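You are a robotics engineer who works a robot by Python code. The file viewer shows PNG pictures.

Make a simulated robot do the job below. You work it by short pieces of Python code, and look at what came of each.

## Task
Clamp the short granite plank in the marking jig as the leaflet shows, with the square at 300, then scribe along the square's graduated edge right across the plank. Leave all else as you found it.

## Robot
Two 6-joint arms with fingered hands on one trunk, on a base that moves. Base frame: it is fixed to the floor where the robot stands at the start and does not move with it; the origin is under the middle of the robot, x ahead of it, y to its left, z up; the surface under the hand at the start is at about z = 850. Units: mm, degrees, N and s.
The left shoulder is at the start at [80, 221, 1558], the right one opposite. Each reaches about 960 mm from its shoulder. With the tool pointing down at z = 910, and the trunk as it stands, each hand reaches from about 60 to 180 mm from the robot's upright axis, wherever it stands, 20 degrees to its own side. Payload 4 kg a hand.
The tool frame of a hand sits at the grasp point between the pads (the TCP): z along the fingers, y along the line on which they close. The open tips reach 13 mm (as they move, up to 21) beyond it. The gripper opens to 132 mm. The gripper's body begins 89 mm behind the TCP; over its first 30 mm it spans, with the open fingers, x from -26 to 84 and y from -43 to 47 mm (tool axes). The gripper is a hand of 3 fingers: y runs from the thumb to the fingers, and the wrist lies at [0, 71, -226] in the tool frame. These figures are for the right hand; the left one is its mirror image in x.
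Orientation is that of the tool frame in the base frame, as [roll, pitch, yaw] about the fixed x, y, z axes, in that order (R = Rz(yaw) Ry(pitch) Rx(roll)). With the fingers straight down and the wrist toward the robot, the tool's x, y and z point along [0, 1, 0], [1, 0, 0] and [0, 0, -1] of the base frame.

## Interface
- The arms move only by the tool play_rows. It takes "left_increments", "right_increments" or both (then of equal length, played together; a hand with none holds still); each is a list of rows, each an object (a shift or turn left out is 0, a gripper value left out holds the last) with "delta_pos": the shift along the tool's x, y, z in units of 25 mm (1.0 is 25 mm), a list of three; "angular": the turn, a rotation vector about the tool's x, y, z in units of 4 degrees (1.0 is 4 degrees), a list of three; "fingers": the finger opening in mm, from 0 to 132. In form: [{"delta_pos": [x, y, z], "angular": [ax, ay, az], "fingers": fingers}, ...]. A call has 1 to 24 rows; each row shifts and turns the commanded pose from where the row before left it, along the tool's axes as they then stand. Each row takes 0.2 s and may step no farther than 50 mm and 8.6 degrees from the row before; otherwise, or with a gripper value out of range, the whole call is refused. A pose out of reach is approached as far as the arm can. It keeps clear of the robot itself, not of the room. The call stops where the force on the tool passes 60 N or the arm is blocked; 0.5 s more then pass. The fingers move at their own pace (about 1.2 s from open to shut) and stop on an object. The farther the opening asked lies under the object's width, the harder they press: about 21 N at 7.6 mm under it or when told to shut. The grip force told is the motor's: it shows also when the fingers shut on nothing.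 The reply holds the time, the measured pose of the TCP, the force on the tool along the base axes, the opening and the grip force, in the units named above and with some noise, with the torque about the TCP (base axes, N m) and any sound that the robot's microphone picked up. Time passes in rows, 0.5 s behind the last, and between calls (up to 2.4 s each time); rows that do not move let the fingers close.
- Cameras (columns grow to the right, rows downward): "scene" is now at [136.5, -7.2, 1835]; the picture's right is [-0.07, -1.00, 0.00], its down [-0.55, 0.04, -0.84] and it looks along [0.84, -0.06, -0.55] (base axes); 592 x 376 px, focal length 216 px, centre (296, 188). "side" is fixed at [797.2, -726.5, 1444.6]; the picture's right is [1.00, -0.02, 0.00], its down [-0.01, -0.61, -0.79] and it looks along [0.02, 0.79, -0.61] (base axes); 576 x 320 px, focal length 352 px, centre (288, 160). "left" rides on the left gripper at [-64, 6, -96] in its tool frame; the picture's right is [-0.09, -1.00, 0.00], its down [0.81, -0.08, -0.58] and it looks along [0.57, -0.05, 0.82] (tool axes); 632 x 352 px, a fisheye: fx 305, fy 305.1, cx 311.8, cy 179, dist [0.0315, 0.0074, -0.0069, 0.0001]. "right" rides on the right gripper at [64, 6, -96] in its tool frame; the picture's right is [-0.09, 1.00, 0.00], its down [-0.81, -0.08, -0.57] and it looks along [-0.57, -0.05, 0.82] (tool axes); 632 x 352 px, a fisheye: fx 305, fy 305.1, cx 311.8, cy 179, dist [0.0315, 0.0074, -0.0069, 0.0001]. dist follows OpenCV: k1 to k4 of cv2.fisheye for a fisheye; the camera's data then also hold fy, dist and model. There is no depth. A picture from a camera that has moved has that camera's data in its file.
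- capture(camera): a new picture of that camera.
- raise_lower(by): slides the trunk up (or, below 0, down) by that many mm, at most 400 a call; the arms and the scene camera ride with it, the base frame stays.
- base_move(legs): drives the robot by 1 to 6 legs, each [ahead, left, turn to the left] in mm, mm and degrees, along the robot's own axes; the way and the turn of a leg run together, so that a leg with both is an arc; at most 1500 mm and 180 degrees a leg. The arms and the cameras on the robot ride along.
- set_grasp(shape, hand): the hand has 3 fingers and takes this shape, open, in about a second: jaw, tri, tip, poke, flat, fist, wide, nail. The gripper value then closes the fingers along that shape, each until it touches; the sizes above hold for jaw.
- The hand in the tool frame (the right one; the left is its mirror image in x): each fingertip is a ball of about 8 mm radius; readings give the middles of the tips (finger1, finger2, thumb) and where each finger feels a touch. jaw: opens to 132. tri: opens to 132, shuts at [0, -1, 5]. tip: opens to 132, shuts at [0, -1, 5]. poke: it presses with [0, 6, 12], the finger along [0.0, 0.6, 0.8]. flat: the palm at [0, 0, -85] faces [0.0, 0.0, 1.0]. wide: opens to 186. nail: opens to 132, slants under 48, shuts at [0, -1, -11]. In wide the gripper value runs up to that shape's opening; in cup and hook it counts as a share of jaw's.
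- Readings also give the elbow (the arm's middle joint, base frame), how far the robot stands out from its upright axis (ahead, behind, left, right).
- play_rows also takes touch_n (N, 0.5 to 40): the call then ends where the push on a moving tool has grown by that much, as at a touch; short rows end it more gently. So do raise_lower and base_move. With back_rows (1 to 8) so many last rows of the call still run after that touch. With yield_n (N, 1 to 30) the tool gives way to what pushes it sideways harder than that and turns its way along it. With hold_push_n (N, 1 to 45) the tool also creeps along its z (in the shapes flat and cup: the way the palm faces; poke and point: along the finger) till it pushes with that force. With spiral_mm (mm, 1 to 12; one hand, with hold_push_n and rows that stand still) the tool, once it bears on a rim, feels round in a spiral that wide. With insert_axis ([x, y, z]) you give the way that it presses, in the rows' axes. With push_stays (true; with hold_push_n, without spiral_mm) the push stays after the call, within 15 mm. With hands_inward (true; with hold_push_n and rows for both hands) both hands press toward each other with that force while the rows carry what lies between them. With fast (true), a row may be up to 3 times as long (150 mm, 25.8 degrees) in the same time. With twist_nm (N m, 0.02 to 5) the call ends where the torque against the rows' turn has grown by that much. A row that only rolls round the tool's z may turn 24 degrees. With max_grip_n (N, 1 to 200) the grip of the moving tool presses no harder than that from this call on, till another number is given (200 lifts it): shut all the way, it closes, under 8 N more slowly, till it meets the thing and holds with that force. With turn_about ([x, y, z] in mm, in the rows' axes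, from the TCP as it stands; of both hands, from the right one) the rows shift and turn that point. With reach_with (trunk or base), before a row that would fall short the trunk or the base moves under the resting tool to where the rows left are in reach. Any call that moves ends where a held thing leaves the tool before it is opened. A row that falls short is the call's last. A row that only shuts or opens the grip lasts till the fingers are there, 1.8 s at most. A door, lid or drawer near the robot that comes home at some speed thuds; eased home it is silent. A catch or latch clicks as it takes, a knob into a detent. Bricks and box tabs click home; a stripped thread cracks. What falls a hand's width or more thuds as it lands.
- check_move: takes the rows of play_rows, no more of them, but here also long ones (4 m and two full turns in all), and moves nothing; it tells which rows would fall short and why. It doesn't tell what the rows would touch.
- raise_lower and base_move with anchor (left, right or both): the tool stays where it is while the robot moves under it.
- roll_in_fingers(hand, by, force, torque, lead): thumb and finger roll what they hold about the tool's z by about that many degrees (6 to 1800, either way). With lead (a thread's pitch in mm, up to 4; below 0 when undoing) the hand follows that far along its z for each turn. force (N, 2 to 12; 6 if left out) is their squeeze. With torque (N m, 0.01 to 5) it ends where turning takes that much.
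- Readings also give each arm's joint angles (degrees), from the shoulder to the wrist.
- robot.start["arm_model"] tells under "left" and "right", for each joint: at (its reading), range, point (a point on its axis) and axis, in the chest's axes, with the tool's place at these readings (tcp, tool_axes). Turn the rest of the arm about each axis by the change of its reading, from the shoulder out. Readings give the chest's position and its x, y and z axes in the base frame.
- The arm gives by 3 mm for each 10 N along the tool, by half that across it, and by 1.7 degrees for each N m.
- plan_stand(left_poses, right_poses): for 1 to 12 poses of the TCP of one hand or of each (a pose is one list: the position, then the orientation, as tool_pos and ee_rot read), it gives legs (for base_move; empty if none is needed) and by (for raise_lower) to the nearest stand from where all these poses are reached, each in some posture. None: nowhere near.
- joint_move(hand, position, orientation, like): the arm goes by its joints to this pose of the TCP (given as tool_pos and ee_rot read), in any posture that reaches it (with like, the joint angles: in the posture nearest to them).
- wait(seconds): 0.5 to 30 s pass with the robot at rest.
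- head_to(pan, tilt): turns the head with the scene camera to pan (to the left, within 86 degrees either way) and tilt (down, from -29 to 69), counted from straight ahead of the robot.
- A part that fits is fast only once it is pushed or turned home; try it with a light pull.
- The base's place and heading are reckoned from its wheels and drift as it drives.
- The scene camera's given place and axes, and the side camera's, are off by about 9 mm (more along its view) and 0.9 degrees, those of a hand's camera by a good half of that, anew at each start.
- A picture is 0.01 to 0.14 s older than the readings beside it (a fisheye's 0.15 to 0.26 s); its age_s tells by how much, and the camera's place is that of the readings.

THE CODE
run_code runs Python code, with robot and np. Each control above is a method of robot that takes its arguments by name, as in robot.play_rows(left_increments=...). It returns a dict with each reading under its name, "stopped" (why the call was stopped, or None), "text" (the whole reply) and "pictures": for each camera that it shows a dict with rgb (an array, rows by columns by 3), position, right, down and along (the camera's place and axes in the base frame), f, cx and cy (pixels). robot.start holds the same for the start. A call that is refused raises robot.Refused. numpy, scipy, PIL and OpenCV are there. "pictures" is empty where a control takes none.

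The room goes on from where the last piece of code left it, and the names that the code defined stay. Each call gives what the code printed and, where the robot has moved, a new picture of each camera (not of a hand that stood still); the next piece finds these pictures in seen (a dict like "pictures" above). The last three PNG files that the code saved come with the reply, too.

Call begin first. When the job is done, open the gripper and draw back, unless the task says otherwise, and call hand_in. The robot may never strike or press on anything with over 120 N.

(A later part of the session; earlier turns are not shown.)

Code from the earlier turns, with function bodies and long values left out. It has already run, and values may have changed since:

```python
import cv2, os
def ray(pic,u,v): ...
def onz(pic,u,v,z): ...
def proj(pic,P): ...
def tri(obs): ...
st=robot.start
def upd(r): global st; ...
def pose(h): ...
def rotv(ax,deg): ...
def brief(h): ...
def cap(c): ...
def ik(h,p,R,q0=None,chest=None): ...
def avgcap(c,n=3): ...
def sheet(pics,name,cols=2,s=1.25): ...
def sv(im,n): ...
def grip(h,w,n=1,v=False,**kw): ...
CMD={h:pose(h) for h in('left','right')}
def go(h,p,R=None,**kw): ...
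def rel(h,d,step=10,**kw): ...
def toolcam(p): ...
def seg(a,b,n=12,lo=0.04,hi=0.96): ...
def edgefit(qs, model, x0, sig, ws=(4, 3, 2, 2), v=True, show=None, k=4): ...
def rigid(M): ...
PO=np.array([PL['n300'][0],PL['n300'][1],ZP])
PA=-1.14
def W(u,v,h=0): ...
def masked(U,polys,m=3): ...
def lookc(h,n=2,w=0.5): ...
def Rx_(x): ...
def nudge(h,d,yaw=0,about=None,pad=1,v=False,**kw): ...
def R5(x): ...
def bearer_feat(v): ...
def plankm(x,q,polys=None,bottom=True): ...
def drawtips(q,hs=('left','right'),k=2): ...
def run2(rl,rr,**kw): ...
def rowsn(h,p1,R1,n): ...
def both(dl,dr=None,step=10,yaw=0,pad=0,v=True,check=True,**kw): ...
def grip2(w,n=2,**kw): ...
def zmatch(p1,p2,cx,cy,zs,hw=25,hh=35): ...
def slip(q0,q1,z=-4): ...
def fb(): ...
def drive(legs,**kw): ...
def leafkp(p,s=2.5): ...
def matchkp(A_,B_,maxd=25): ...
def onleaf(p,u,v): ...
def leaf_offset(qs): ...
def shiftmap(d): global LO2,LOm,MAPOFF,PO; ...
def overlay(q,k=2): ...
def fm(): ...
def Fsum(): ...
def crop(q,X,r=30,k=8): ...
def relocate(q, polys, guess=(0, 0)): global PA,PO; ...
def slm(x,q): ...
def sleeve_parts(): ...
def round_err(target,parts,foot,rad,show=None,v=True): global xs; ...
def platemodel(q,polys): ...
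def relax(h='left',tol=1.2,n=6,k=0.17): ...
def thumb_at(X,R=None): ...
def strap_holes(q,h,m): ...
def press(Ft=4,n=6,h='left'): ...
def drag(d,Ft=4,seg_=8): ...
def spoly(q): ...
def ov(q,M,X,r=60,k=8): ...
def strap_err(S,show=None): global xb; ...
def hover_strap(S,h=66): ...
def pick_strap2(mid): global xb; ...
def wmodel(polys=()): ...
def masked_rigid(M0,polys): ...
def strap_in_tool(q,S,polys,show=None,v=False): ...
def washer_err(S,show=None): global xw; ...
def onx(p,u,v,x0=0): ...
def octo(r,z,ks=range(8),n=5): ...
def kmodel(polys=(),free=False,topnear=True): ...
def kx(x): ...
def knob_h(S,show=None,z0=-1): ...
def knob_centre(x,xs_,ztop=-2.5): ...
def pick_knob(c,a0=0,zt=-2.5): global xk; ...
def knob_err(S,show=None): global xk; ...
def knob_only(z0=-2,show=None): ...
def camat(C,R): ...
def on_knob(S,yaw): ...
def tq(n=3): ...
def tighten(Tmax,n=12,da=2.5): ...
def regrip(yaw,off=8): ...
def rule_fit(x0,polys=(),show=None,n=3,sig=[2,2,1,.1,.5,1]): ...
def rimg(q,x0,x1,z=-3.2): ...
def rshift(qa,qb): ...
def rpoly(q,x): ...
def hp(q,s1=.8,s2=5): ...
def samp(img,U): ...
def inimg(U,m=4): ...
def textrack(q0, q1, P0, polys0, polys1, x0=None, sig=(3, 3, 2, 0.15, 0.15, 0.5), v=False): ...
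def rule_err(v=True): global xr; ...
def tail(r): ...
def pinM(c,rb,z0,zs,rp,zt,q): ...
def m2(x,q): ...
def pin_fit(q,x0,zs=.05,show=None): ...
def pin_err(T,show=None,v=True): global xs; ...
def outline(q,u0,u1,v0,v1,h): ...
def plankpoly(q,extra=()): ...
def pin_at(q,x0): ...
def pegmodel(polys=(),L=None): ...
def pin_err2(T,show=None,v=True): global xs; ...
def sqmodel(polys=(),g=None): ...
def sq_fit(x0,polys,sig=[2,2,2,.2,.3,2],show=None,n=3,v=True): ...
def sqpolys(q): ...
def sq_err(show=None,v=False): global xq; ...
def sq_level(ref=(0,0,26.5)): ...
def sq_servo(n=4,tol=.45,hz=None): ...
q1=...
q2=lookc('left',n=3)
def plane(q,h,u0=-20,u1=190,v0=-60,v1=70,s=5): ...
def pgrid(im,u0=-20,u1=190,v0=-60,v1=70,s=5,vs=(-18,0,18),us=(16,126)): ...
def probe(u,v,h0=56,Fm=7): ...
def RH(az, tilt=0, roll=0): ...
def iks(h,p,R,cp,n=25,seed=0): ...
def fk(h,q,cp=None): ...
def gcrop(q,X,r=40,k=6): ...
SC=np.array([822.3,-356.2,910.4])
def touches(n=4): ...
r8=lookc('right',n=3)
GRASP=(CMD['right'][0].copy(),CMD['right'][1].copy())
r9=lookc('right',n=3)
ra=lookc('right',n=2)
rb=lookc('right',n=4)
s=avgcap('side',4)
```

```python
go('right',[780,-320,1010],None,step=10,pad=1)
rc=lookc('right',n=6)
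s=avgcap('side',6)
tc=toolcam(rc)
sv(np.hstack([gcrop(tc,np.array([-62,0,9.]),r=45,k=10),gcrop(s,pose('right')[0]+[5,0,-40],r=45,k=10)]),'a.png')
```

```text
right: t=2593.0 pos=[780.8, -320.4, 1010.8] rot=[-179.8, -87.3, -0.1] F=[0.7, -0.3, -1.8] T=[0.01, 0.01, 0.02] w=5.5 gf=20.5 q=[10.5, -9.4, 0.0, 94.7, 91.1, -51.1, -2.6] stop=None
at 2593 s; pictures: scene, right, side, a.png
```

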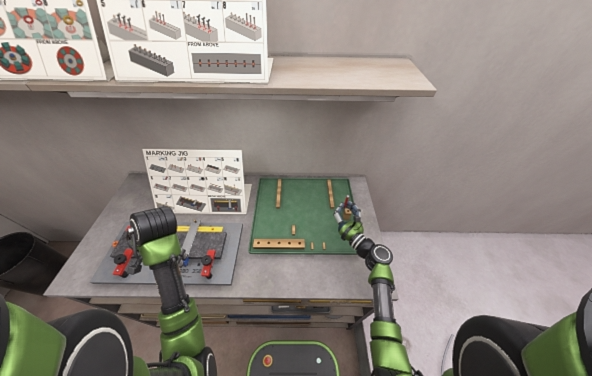

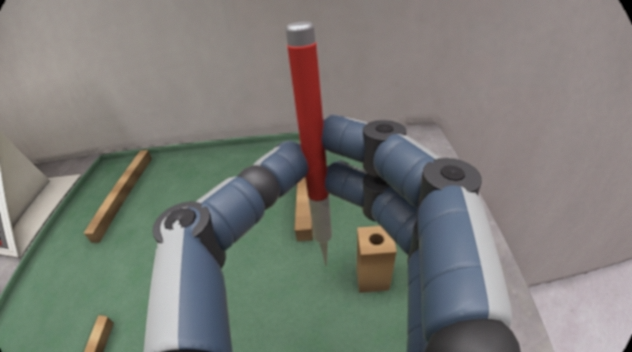

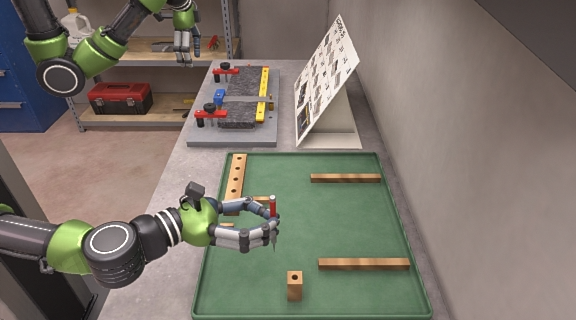

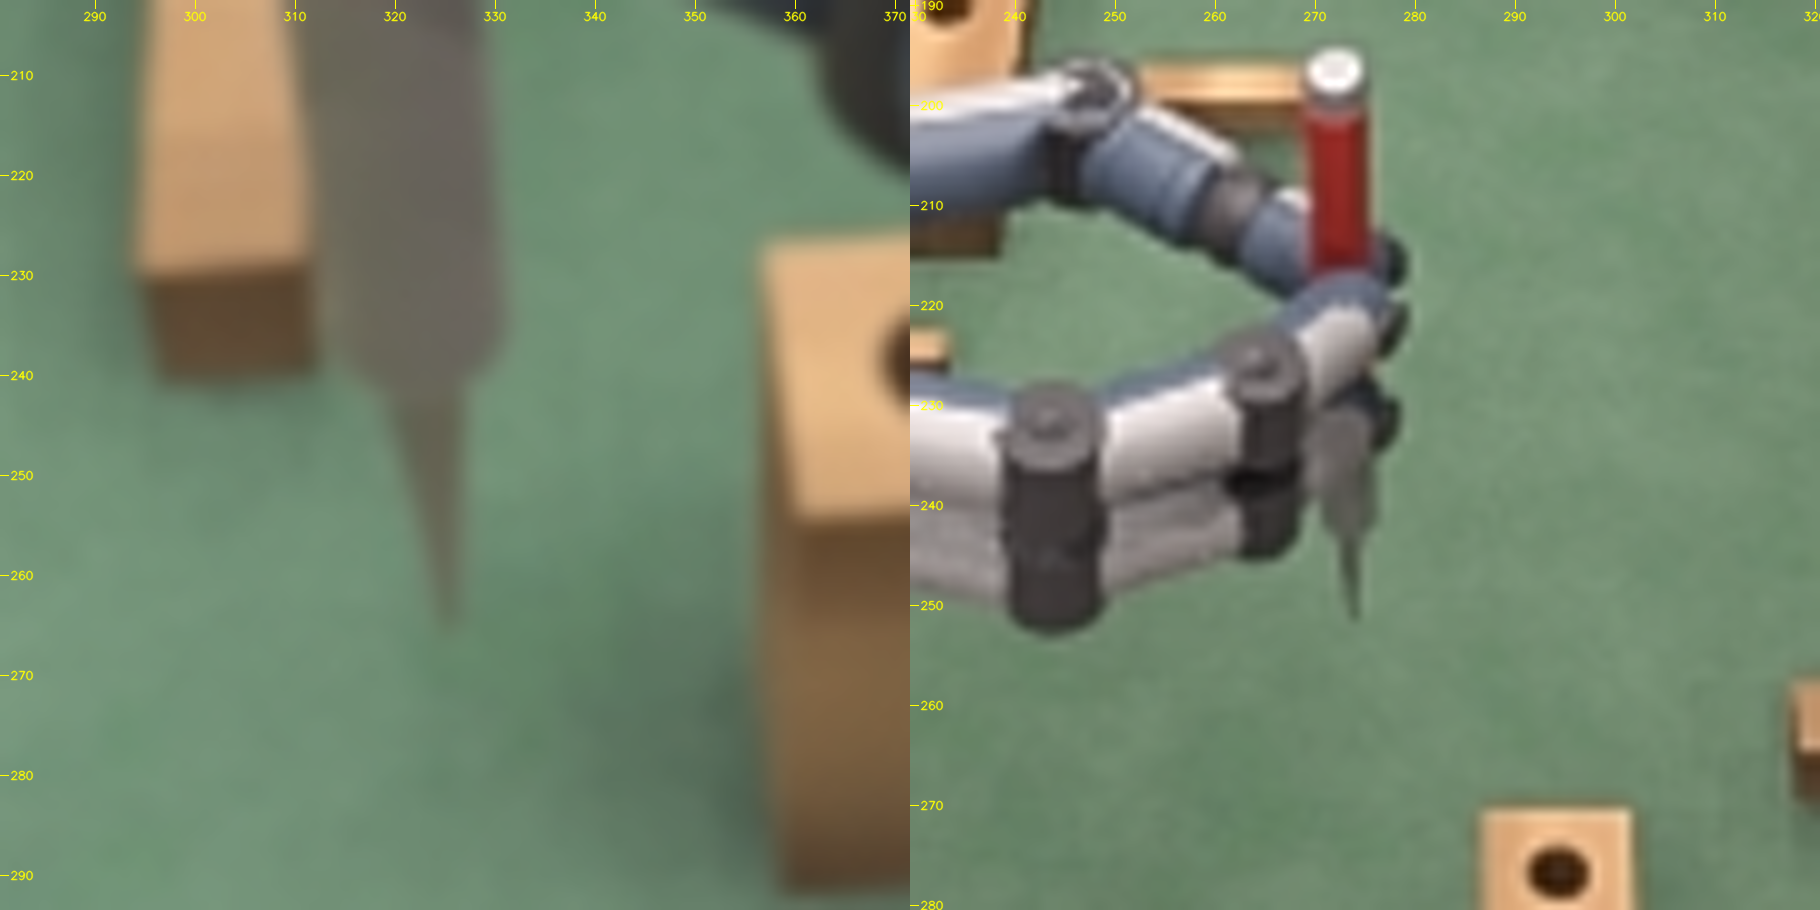

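```python
def plane_n(q,a,b):
    o,d1=ray(q,*a);o,d2=ray(q,*b);n=np.cross(d1,d2);return n/np.linalg.norm(n)
n1=plane_n(rc,(300.3,26),(325.3,266));n2=plane_n(s,(272,196.5),(274,251.7))
ax=np.cross(n1,n2);ax/=np.linalg.norm(ax);ax*=-np.sign(ax[2]);print('axis world',ax,'tool',rc['tR'].T@ax)
# side camera check with the holder's upright edge
print('holder edge dir err', plane_n(s,(286.6,270.4),(287.4,300.5))@[0,0,1])
print([ (q['tR'].T@np.array([0,0,-1.])) for q in (r8,)], r8['tR'].T@(np.r_[SC[:2],r8['tp'][2]]-r8['tp']))
o,d=ray(tc,325.3,266)
for z in(9,10,11,12): print(o+d*(z-o[2])/d[2])
o,d=ray(tc,300.3,26)
for z in(2,3,4,5): print(o+d*(z-o[2])/d[2])
print(tri([(rc,325.3,266),(s,274,251.7)]),tri([(rc,300.3,26),(s,272,196.5)]),rc['tp'])
```

```text
axis world [-0. -0. -1.] tool [-1.    0.    0.05]
holder edge dir err -0.013655595696656015
[array([-1.  , -0.  ,  0.05])] [0.32 0.64 5.89]
[-78.55  -1.4    9.  ]
[-79.82  -1.44  10.  ]
[-81.09  -1.48  11.  ]
[-82.36  -1.51  12.  ]
[56.91 -1.5   2.  ]
[56.79 -1.54  3.  ]
[56.67 -1.58  4.  ]
[56.56 -1.62  5.  ]
(array([ 783.04, -320.58,  929.5 ]), [array([3.3, 3.6]), array([ 1. , -1.3])]) (array([ 781.52, -320.41, 1065.52]), [array([5.3, 4.5]), array([ 0.1, -1.5])]) [ 779.65 -320.15 1010.05]
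at 2593 s; pictures: none, as the robot has not moved
```

```python
TIP=np.array([-79.8,-1.4,10.])
def RS(al=10,be=12,az=0):
    # rod's top leans al forward (+u) and be to the right (-v)
    return rotv([0,0,1],PA)@rotv([1,0,0],be)@rotv([0,1,0],al)@RH(az,3)
def PS(u,v,h,R):return W(u,v,h)-R@TIP
R_=RS();print(R_@[1,0,-.052],PS(16,-18.5,35.5,R_),PS(126,-18.5,35.5,R_))
for bx,by in((167,350),(60,350),(60,450),(20,450),(20,500)):
  for z in(1464,1400):
    s_=''
    for u in(10,130):
        q,e=ik('right',PS(u,-18.5,35.5,R_),R_,[10,-9,0,95,91,-51,-3],(np.array([bx+2,by,z],float),np.eye(3)));s_+=str(np.round(q).astype(int).tolist())+' %.0f '%e
    print(bx,by,z,s_)
go('right',[720,-320,1080],RH(0,6),step=15,astep=3)
upd(robot.head_to(pan=80,tilt=50));a=cap('scene')
upd(robot.head_to(pan=40,tilt=45));b=cap('scene')
upd(robot.head_to(pan=0,tilt=50))
sheet([a,b],'a.png',cols=1,s=2)
```

```text
[ 0.17 -0.21  0.96] [619.72 270.75 984.76] [729.7  269.06 984.76]
167 350 1464 [-24, -32, 0, 111, 119, -19, -13] 0 [-13, -16, 0, 100, 96, -27, 9] 0 
167 350 1400 [-24, -35, 0, 123, 89, -16, 18] 0 [-13, -17, 0, 112, 76, -28, 32] 0 
60 350 1464 [-15, -18, 0, 101, 97, -26, 8] 0 [-10, 0, 0, 85, 94, -31, 11] 0 
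60 350 1400 [-15, -19, 0, 113, 77, -27, 32] 0 [-10, -1, 0, 97, 77, -32, 32] 0 
60 450 1464 [8, -18, 0, 102, 93, -49, 11] 0 [6, 0, 0, 85, 92, -46, 13] 0 
60 450 1400 [8, -20, 0, 114, 84, -49, 25] 0 [6, -1, 0, 97, 82, -47, 27] 0 
20 450 1464 [7, -13, 0, 97, 92, -48, 13] 0 [5, 6, 0, 78, 93, -46, 11] 0 
20 450 1400 [7, -14, 0, 109, 82, -48, 27] 0 [5, 5, 0, 90, 82, -46, 26] 0 
20 500 1464 [16, -11, 0, 96, 91, -57, 13] 0 [12, 7, 0, 76, 92, -53, 11] 0 
20 500 1400 [16, -12, 0, 108, 84, -58, 26] 0 [12, 6, 0, 89, 84, -53, 25] 0 
right: t=2595.4 pos=[719.3, -320.3, 1078.8] rot=[179.8, -84.1, 0.4] F=[-0.8, 0.4, -1.0] T=[0.01, 0.0, 0.0] w=5.5 gf=21.0 q=[13.0, -19.4, 0.0, 116.5, 79.3, -54.9, 15.8] stop=None
at 2600 s; pictures: scene, right, side, a.png
```

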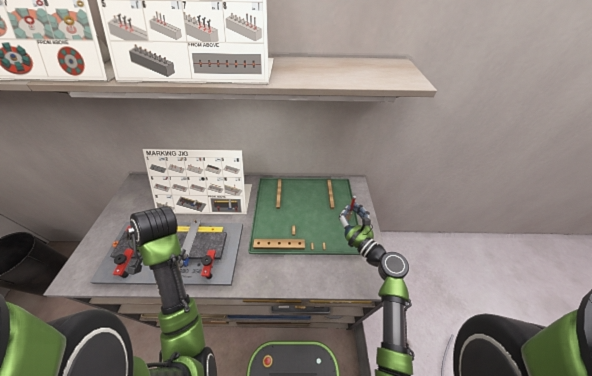

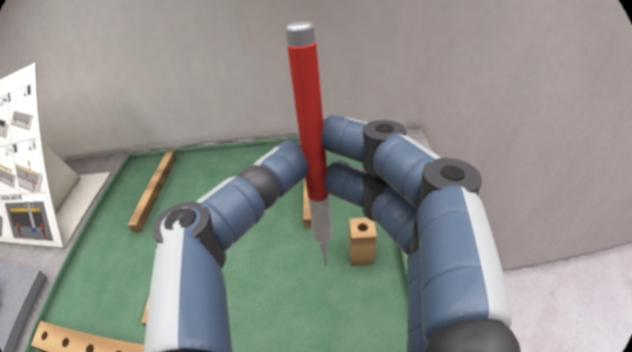

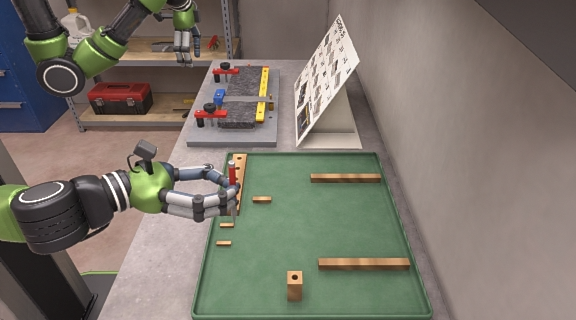

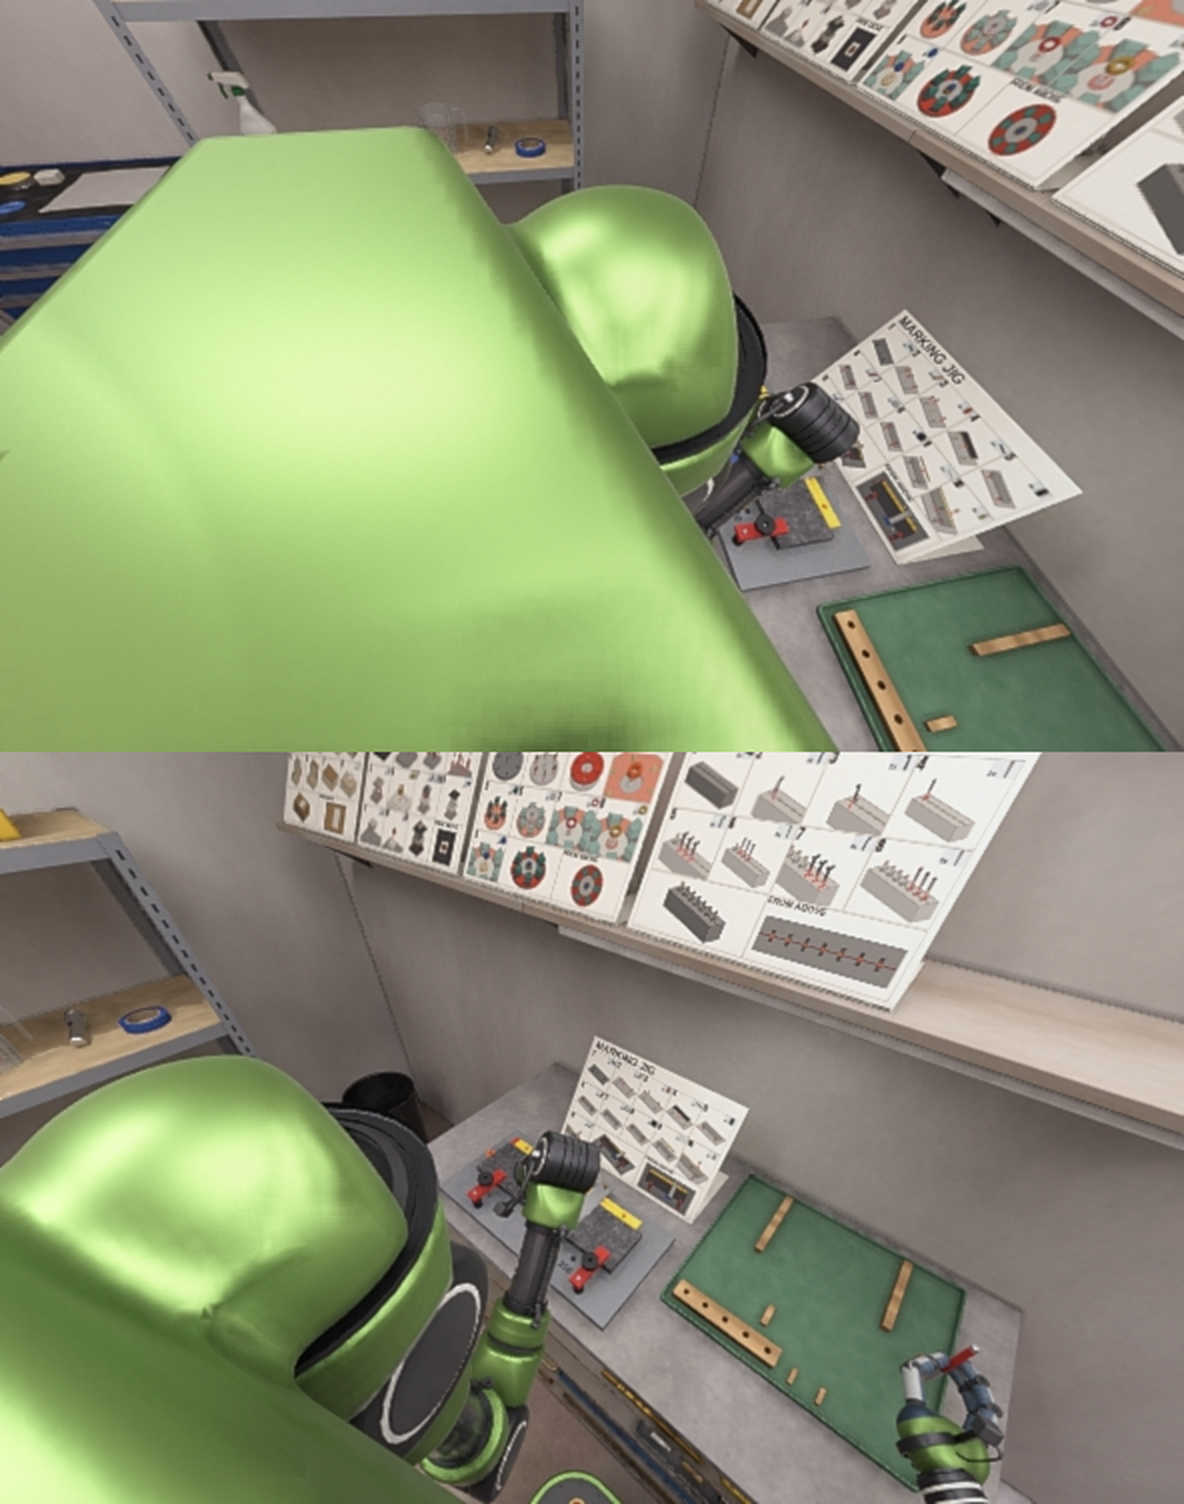

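```python
s=cap('side');print([onz(s,u,v,0) for u,v in((60,133),(100,133),(20,135))])
BASE_PICK=list(st['robot x, y, heading'])
drive([[-110,0,0],[0,552,0]])
print(brief('right'));touches(1)
```

```text
[array([-865.66, 1536.77,    0.  ]), array([-565.04, 1529.92,    0.  ]), array([-1150.38,  1515.96,     0.  ])]
base [61.2, 448.2, -1.0] None
right: t=2605.0 pos=[613.5, 233.6, 1079.5] rot=[179.1, -84.0, 0.5] F=[-0.7, 0.0, -0.7] T=[0.0, -0.03, 0.0] w=5.6 gf=20.8 q=[13.0, -19.3, 0.0, 116.4, 79.4, -54.9, 15.7] stop=None
[[11.3, 3.8, 5.2], [-12.0, 4.5, 5.7], [-0.7, -5.1, 4.0]] [[11.4, 9.4, 5.2], [-11.8, 9.3, 5.5], [0.6, -10.4, 3.7]] [-0.17, -0.1, -0.93] 5.6
at 2606 s; pictures: scene, right, left, side
```

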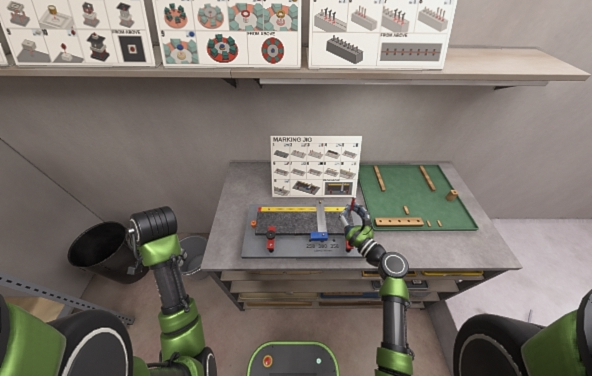

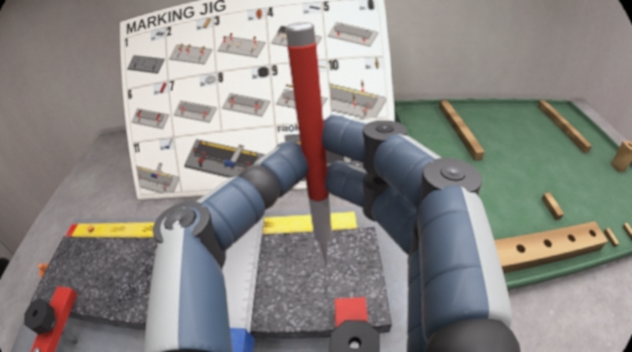

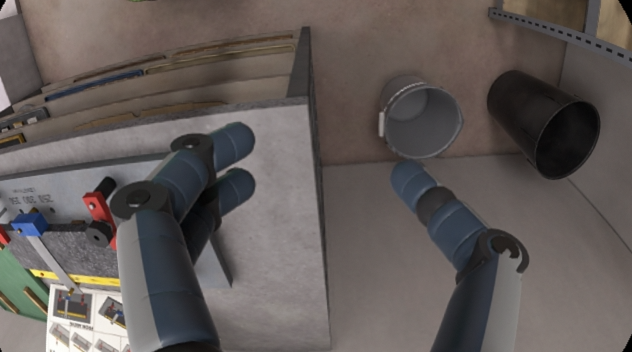

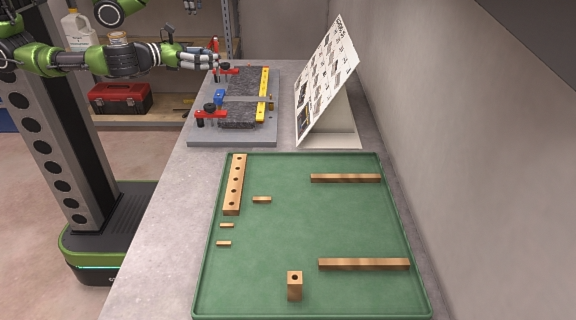

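```python
R_=RS()
go('right',PS(70,-25,85,R_),R_,step=12,astep=3,pad=1)
g1=lookc('right',n=5)
def jigmodel():
    L=[seg(W(16,-140,35.5),W(16,-22,35.5),14),seg(W(126,-140,35.5),W(126,-22,35.5),14),seg(W(126,25,35.5),W(126,200,35.5),14),
       seg(W(16,55,35.5),W(16,190,35.5),10),seg(W(18,-18,37),W(180,-18,37),24),seg(W(18,18,38.5),W(180,18,38.5),24),seg(W(20,-147,35.5),W(122,-147,35.5),10),
       seg(W(14,-17.5,50),W(14,49,50),10),seg(W(-14,-17.5,50),W(14,-17.5,50),5),seg(W(-14,49,50),W(14,49,50),5)]
    return np.vstack(L)
def show(q,M,k=3):
    im=cv2.resize(q['rgb'],None,fx=k,fy=k,interpolation=cv2.INTER_CUBIC)
    for u,v in proj(q,M[:,:3]):cv2.circle(im,(int((u+.5)*k),int((v+.5)*k)),1,(0,255,0),-1)
    u,v=proj(toolcam(q),TIP) if q['h']=='right' else (0,0);cv2.circle(im,(int((u+.5)*k),int((v+.5)*k)),4,(255,0,255),1)
    return im
sv(show(g1,jigmodel()),'a.png')
```

```text
right: t=2607.4 pos=[672.6, 264.7, 1035.7] rot=[-136.8, -72.1, -42.8] F=[0.2, -0.2, -0.6] T=[0.01, 0.0, 0.03] w=5.6 gf=21.1 q=[6.2, -10.4, 0.0, 103.8, 84.2, -48.3, 24.0] stop=None
at 2608 s; pictures: scene, right, side, a.png
```

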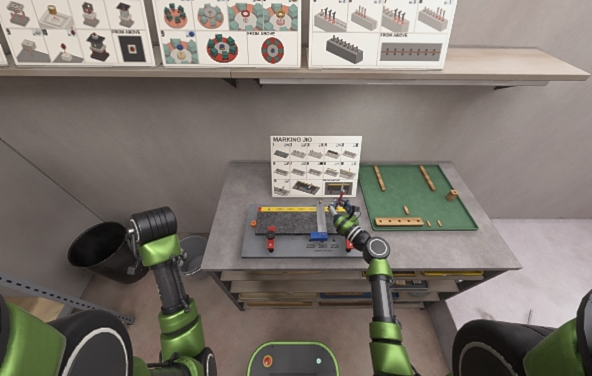

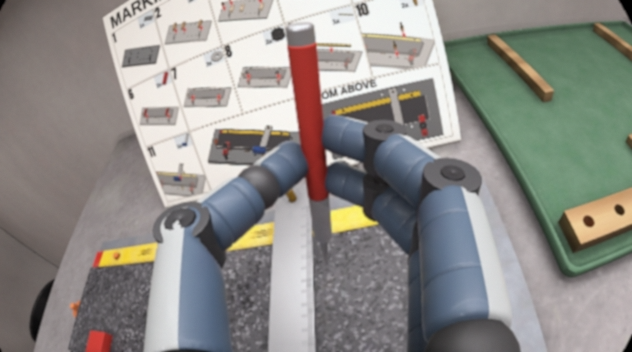

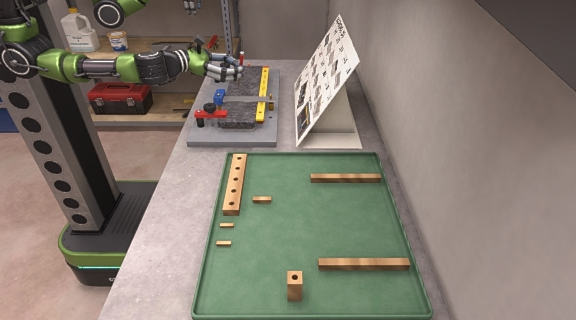

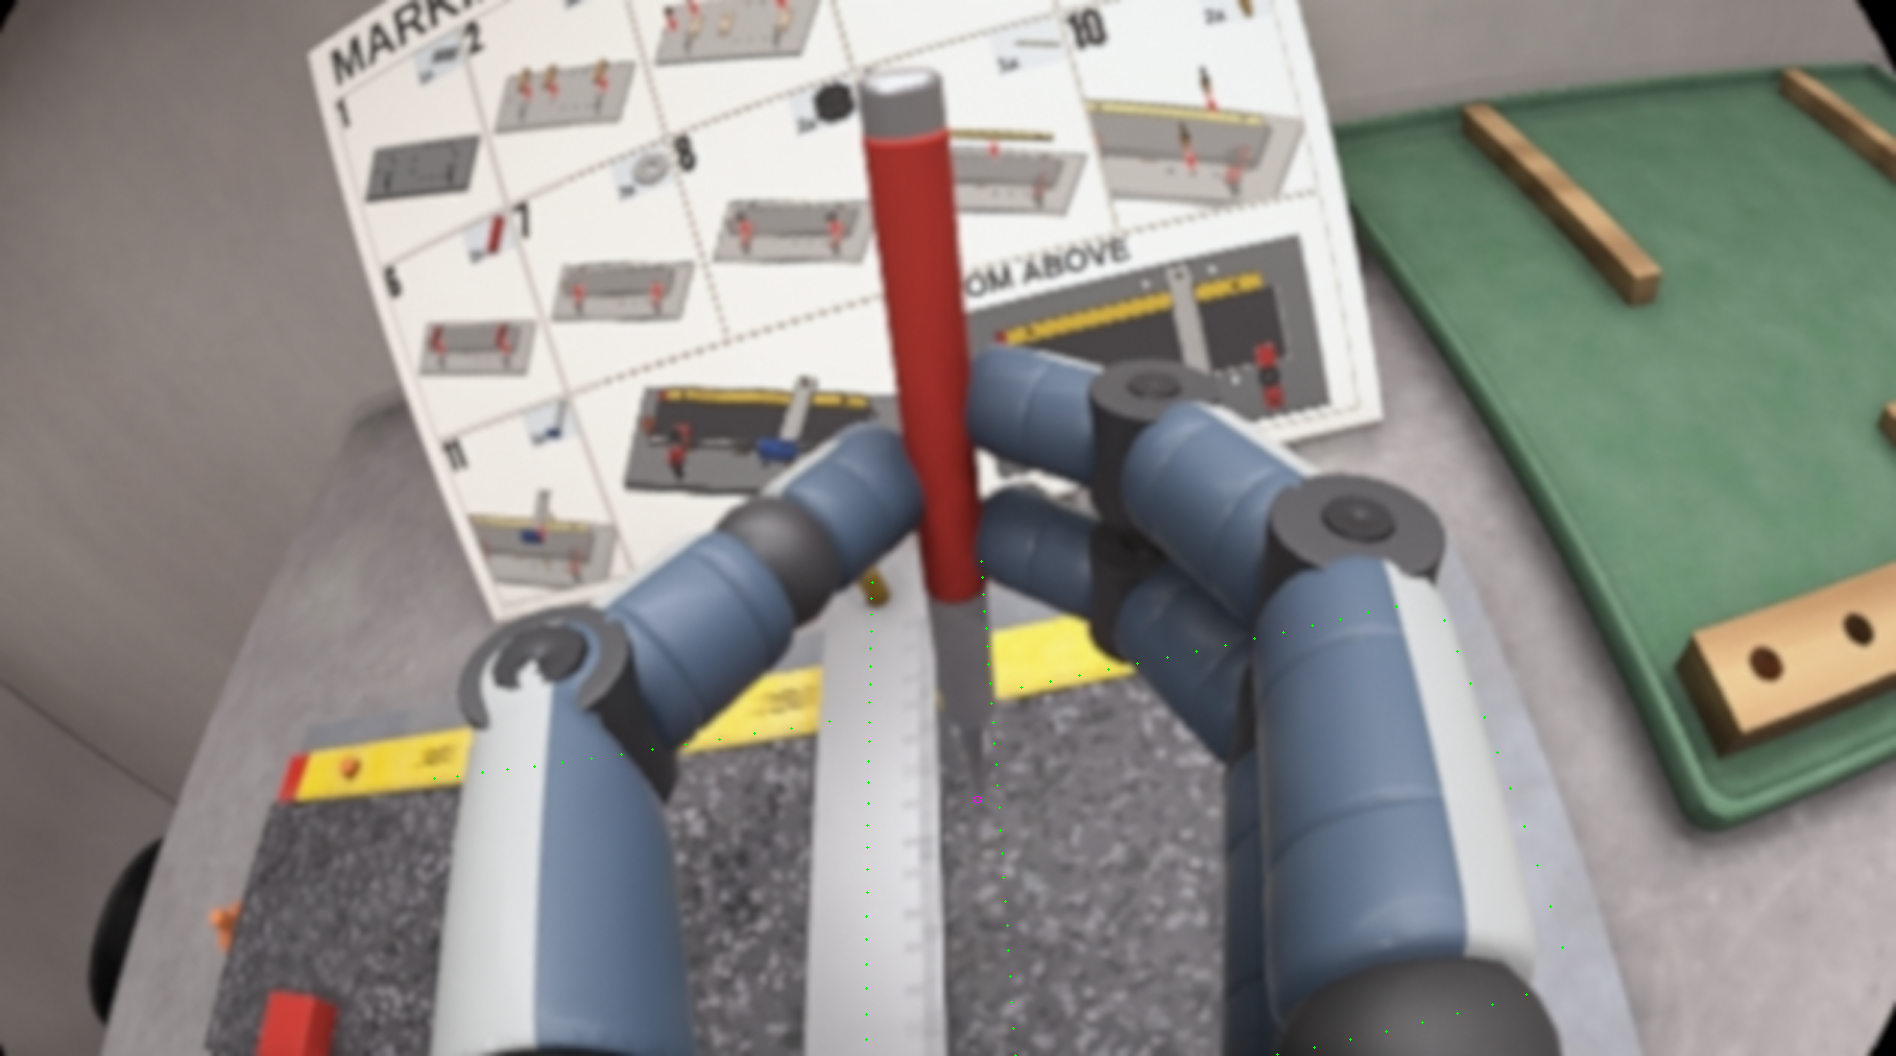

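```python
FR_=[np.array([[140,352],[150,240],[152,218],[175,198],[205,198],[245,163],[290,138],[286,20],[318,20],[326,112],[345,112],[400,118],[412,135],[470,158],[485,180],[482,200],[515,310],[525,352],[405,352],[405,255],[362,215],[362,205],[335,195],[334,240],[330,270],[320,270],[312,240],[306,180],[270,212],[228,250],[234,352]],np.float32)]
print(onz(g1,940/3,800/3,PO[2]+36)-W(85,-18,36),onz(g1,1060/3,689/3,PO[2]+35.5)-W(126,-40,35.5))
shiftmap([-2,15.5])
def jigfit(q,sig=(3,3,1.5,.3,.3,.7),show=None,ws=(5,3,2,2),v=True):
    M=jigmodel();U=proj(q,M[:,:3]);ok=(U[:,0]>14)&(U[:,0]<618)&(U[:,1]>5)&(U[:,1]<346)&~masked(U,FR_,4)
    c=W(70,-18,35.5);M=M[ok].copy();M[:,:3]-=c
    x=edgefit(q,rigid(M),np.r_[c,0,0,0],sig,ws=ws,show=show,k=3,v=v);x[:3]-=c
    return x
x=jigfit(g1,show='a.png');print(x)
```

```text
[ 9.54 15.73  0.  ] [-3.61  2.22  0.  ]
fit [664.   305.09 906.21  -0.35   0.2   -0.13] n 37 med 0.10 sd [0.59 0.27 0.78 0.28 0.34 0.16]
[ 0.21  1.05 -0.59 -0.35  0.2  -0.13]
at 2608 s; pictures: a.png
```

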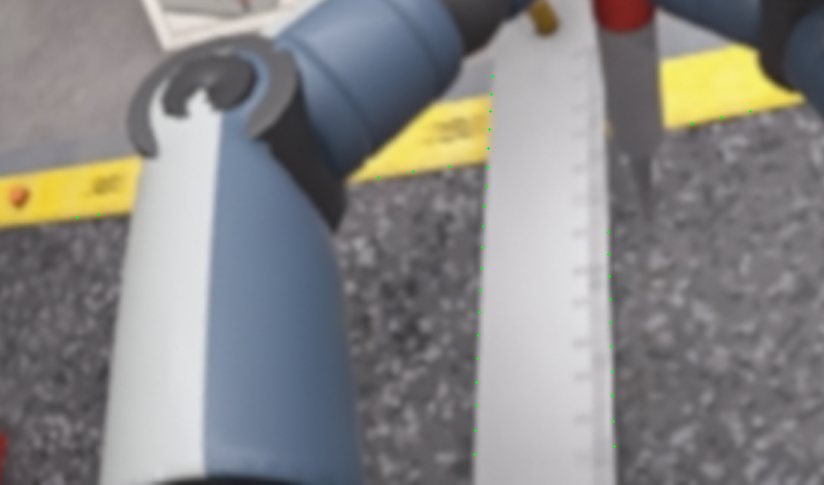

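```python
shiftmap(x[:2]);PA+=x[5]
def redpic(q):
    t=toolcam(q);a=t['rgb'].astype(np.float32);r=(a[...,0]-a[...,1])
    t=dict(t);t['rgb']=np.repeat(np.clip(r+40,0,255)[...,None],3,2).astype(np.uint8);return t
RODG=dict(r=5.,a=-24.,b=49.)
def rodaxis(x):
    o=np.array([x[0],x[1],x[2]]);d=np.array([1,np.radians(x[3]),np.radians(x[4])]);return o,d/np.linalg.norm(d)
def rodmodel(x,q):
    g=dict(RODG)
    if len(x)>5:g['r']=x[5];g['b']=x[6]
    o,d=rodaxis(x);c=q['position']-o;c=c-(c@d)*d;L=np.linalg.norm(c);e1=c/L;e2=np.cross(d,e1);r=g['r'];al=np.arccos(r/L);out=[]
    for s_ in(1,-1):
        n=e1*np.cos(al)+s_*e2*np.sin(al)
        ts=np.r_[np.linspace(g['a']+3,g['b']-2,36)];ts=np.linspace(0,1,36)*(g['b']-g['a']-5)+g['a']+3
        keep=np.ones(36,bool);t0=np.linspace(0,1,36)*68-21
        keep&=~((np.abs(t0)<8) if s_*e2[1]<0 else (np.abs(t0)<20))
        out+= [np.r_[o+t*d+r*n,d] for t in ts[keep]]
    for t in(g['a'],g['b']):
        for a in np.radians(np.linspace(-50,50,9)):out.append(np.r_[o+t*d+r*(e1*np.cos(a)+e2*np.sin(a)),-e1*np.sin(a)+e2*np.cos(a)])
    return np.array(out)
x0=np.array([0,-1.45,5.9,0,-2.94,5,49])
xr=edgefit(redpic(rc),rodmodel,x0,[5,2,.01,2,.01,1,5],ws=(6,4,2,2),show='a.png',k=4)
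RODG['r']=xr[5];RODG['b']=xr[6];XR0=xr[:5].copy()
o,d=rodaxis(XR0);oo,dd=ray(toolcam(rc),325.3,266)
A=np.c_[d,-dd];tt=np.linalg.lstsq(A,oo-o,rcond=None)[0];print(tt,o+tt[0]*d,oo+tt[1]*dd);LT=tt[0];TOFF=(oo+tt[1]*dd)-(o+tt[0]*d)
def rodfit(q,v=False,show=None):
    x=edgefit(redpic(q),rodmodel,XR0,[3,2,1.,3,3],ws=(5,3,2,2),v=v,show=show,k=4);o,d=rodaxis(x);return x,o+LT*d+TOFF
for q in(r8,r9,ra,rb,rc,g1):print(*rodfit(q))
```

```text
fit [ 3.87 -1.49  5.9  -0.57 -2.94  5.14 47.  ] n 61 med 0.14 sd [0.08 0.06 0.01 0.1  0.01 0.02 0.09]
[-84.01 190.88] [-80.02  -0.66  10.21] [-80.03  -1.45  10.16]
[ 4.14 -0.72  5.05 -0.37 -4.08] [-79.66  -0.96  10.97]
[ 4.05 -0.89  5.36 -0.38 -3.82] [-79.78  -1.12  10.91]
[ 3.96 -1.05  5.47 -0.04 -3.07] [-79.93  -1.77   9.92]
[ 3.94 -1.05  5.55 -0.05 -3.05] [-79.95  -1.77   9.98]
[ 3.97 -1.48  5.71 -0.57 -3.19] [-79.91  -1.43  10.33]
[ 3.1  -1.42  7.45 -0.71 -1.13] [-80.89  -1.17   9.07]
at 2608 s; pictures: a.png
```

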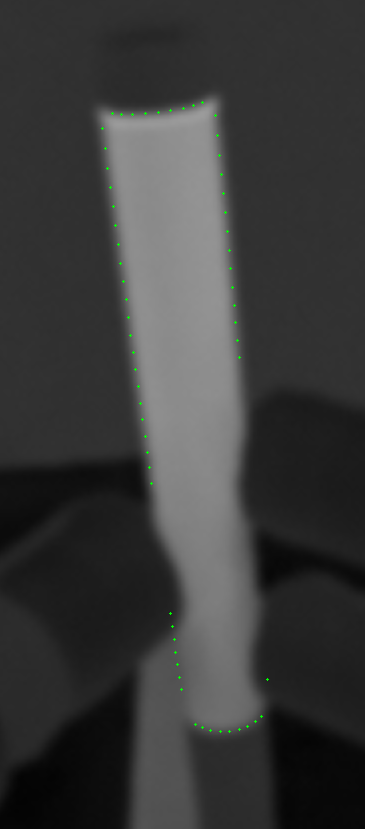

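```python
def rodfit(q,v=False,show=None):
    x=edgefit(redpic(q),rodmodel,XR0,[3,2,.15,3,3],ws=(5,3,2,2),v=v,show=show,k=4);o,d=rodaxis(x);return x,o+LT*d+TOFF
def UVH(P):
    a=np.radians(PA);d=np.array(P)-PO;return np.array([d[0]*np.cos(a)+d[1]*np.sin(a),-d[0]*np.sin(a)+d[1]*np.cos(a),d[2]])
def where(n=3,show=None,v=True):
    q=lookc('right',n=n);xr,t=rodfit(q);x=jigfit(q,sig=(2,2,.7,.15,.15,.3),v=False,show=show)
    c=W(70,-18,35.5);P=q['tp']+q['tR']@t;P=c+Rx_(x).T@(P-c-x[:3])
    if v:print('tip seen',UVH(P),'cmd',UVH(CMD['right'][0]+CMD['right'][1]@TIP),'meas',UVH(pose('right')[0]+pose('right')[1]@TIP),'| rod',xr,'tip',t,'| jig',x,'F',st['right_mean force'])
    return q,UVH(P),t
go('right',PS(112,-21,60,R_),R_,step=8,pad=1,v=False)
g2,P,t=where()
go('right',PS(112,-20,45,R_),R_,step=3,pad=1,touch_n=2,v=False);print(st['stopped'])
g3,P,t=where(n=5,show='b.png')
sv(show(g3,jigmodel()),'a.png')
```

```text
tip seen [111.54 -20.32  57.16] cmd [112. -21.  60.] meas [111.08 -20.39  59.44] | rod [ 3.29 -1.37  6.99 -0.76 -1.55] tip [-80.69  -1.04   9.22] | jig [-0.97 -0.79  1.79 -0.72  0.03 -0.08] F [0.26, 0.13, -0.7]
None
tip seen [113.28 -20.8   43.42] cmd [112. -20.  45.] meas [110.81 -22.    45.04] | rod [ 3.35 -1.41  6.87 -0.72 -1.71] tip [-80.62  -1.14   9.34] | jig [-2.71 -0.25  0.89 -0.86  0.06 -0.18] F [0.01, -0.06, -0.74]
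at 2612 s; pictures: scene, right, side, b.png, a.png
```

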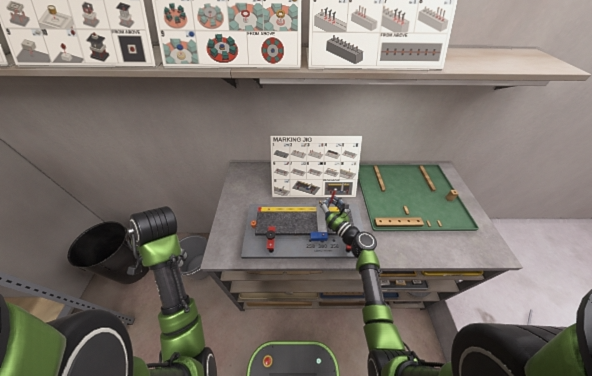

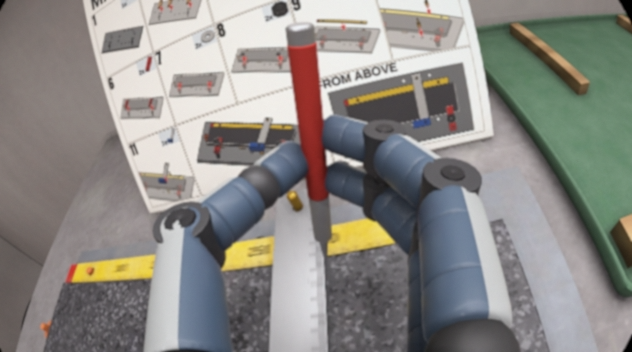

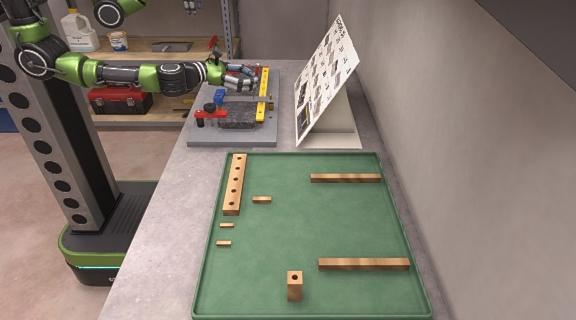

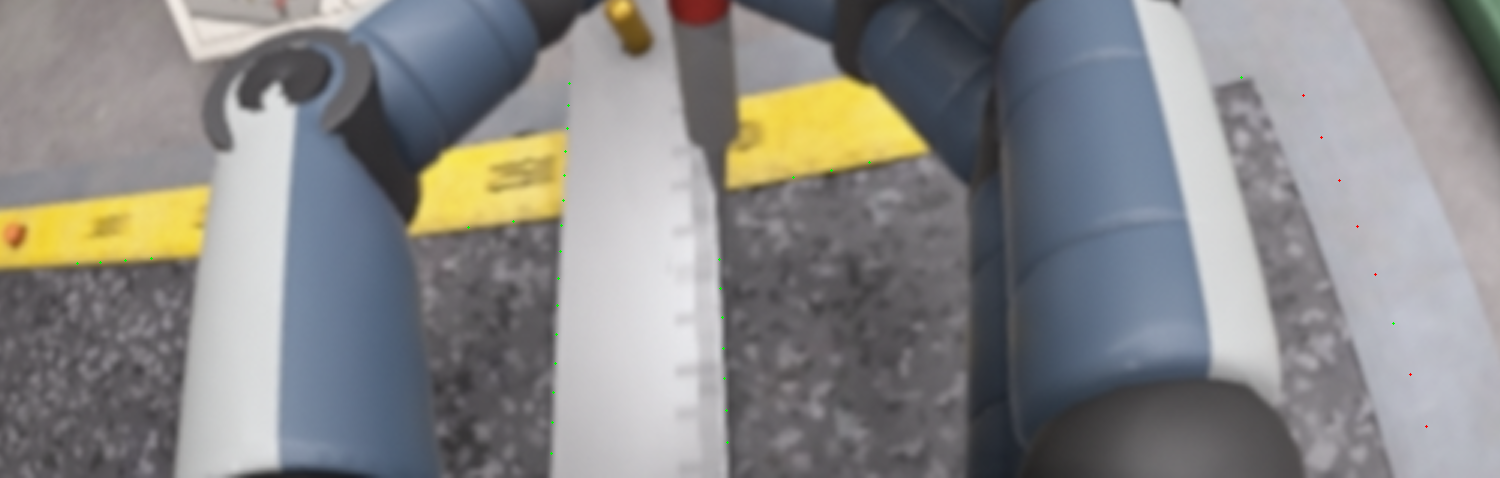

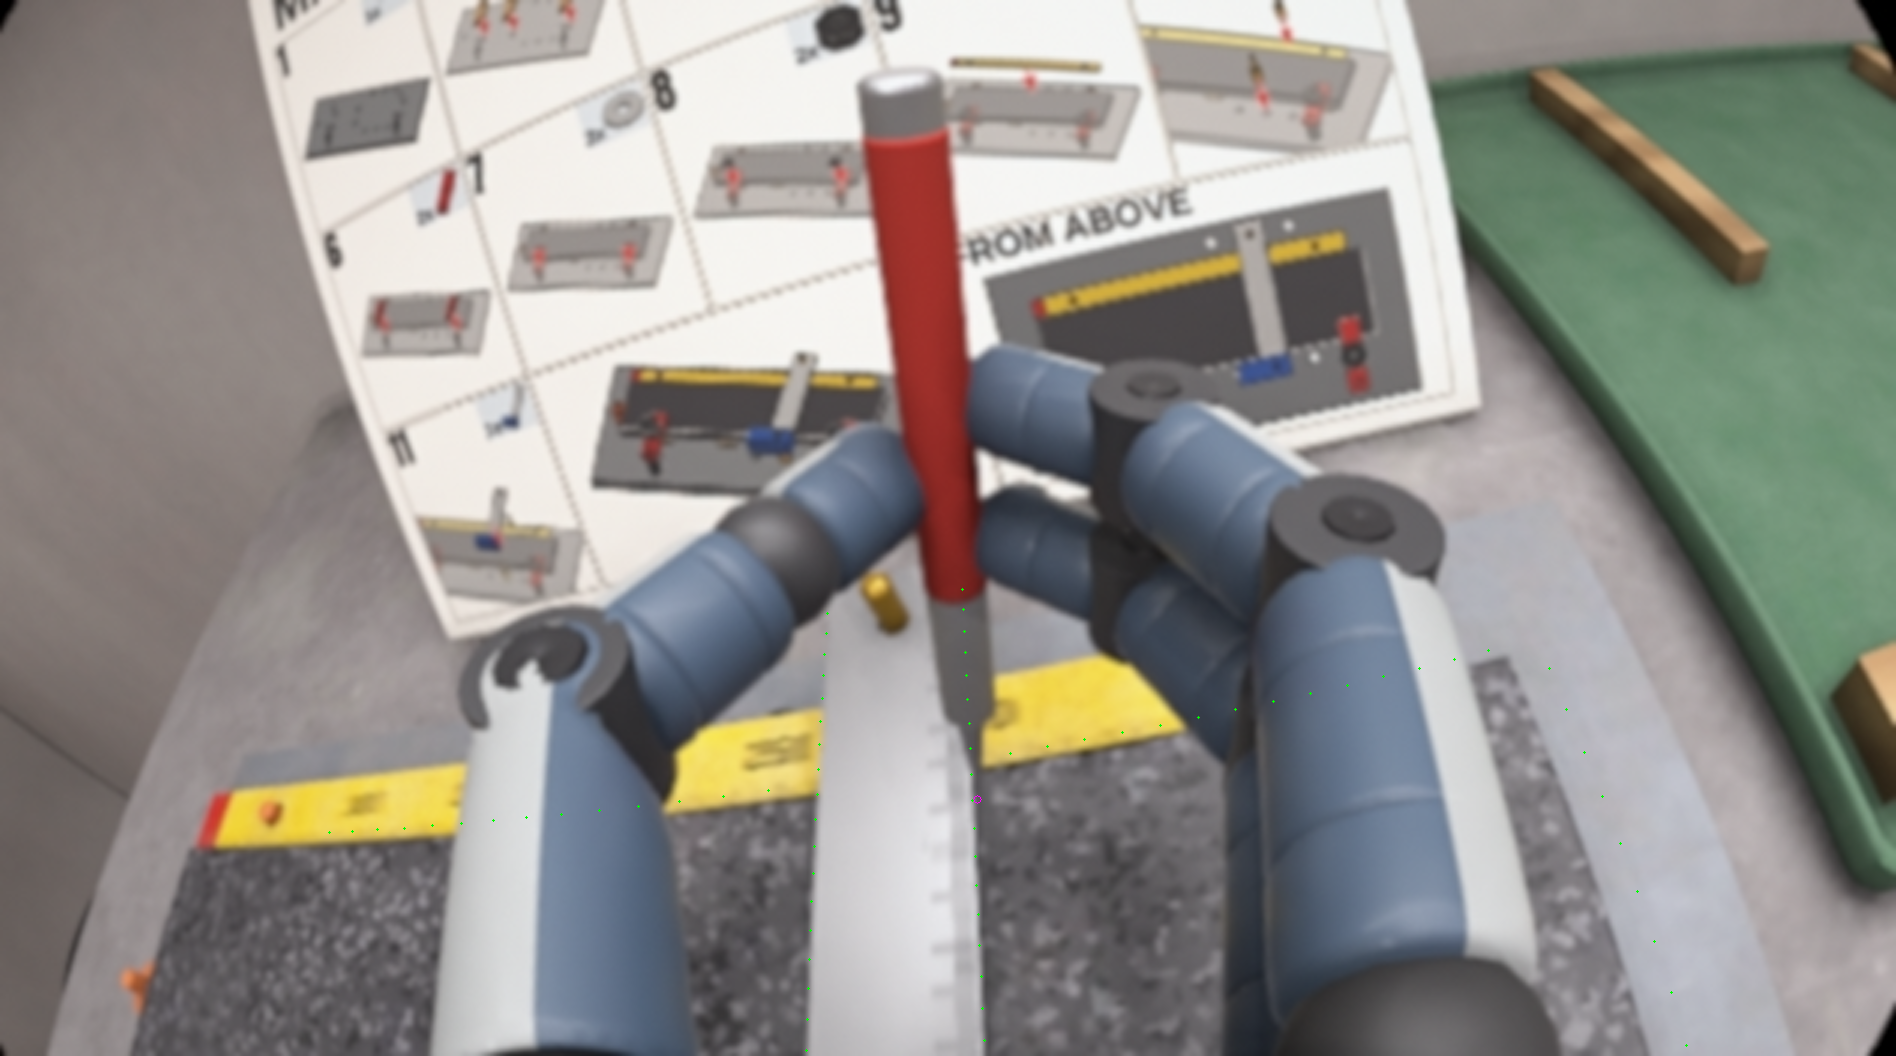

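```python
now=plane(g3,35.5,0,160,-170,310,3)
PO_now,PA_now=PO.copy(),PA
PO=np.array([596.07,307.62,871.3]);PA=-0.88
old=[plane(q,35.5,0,160,-170,310,3) for q in(q1,q2)]
PO,PA=PO_now,PA_now
sv(np.vstack([pgrid(i,0,160,-170,310,3,vs=(-147,-137,-18,18,283)) for i in old+[now]]),'a.png')
```

```text
at 2612 s; pictures: a.png
```

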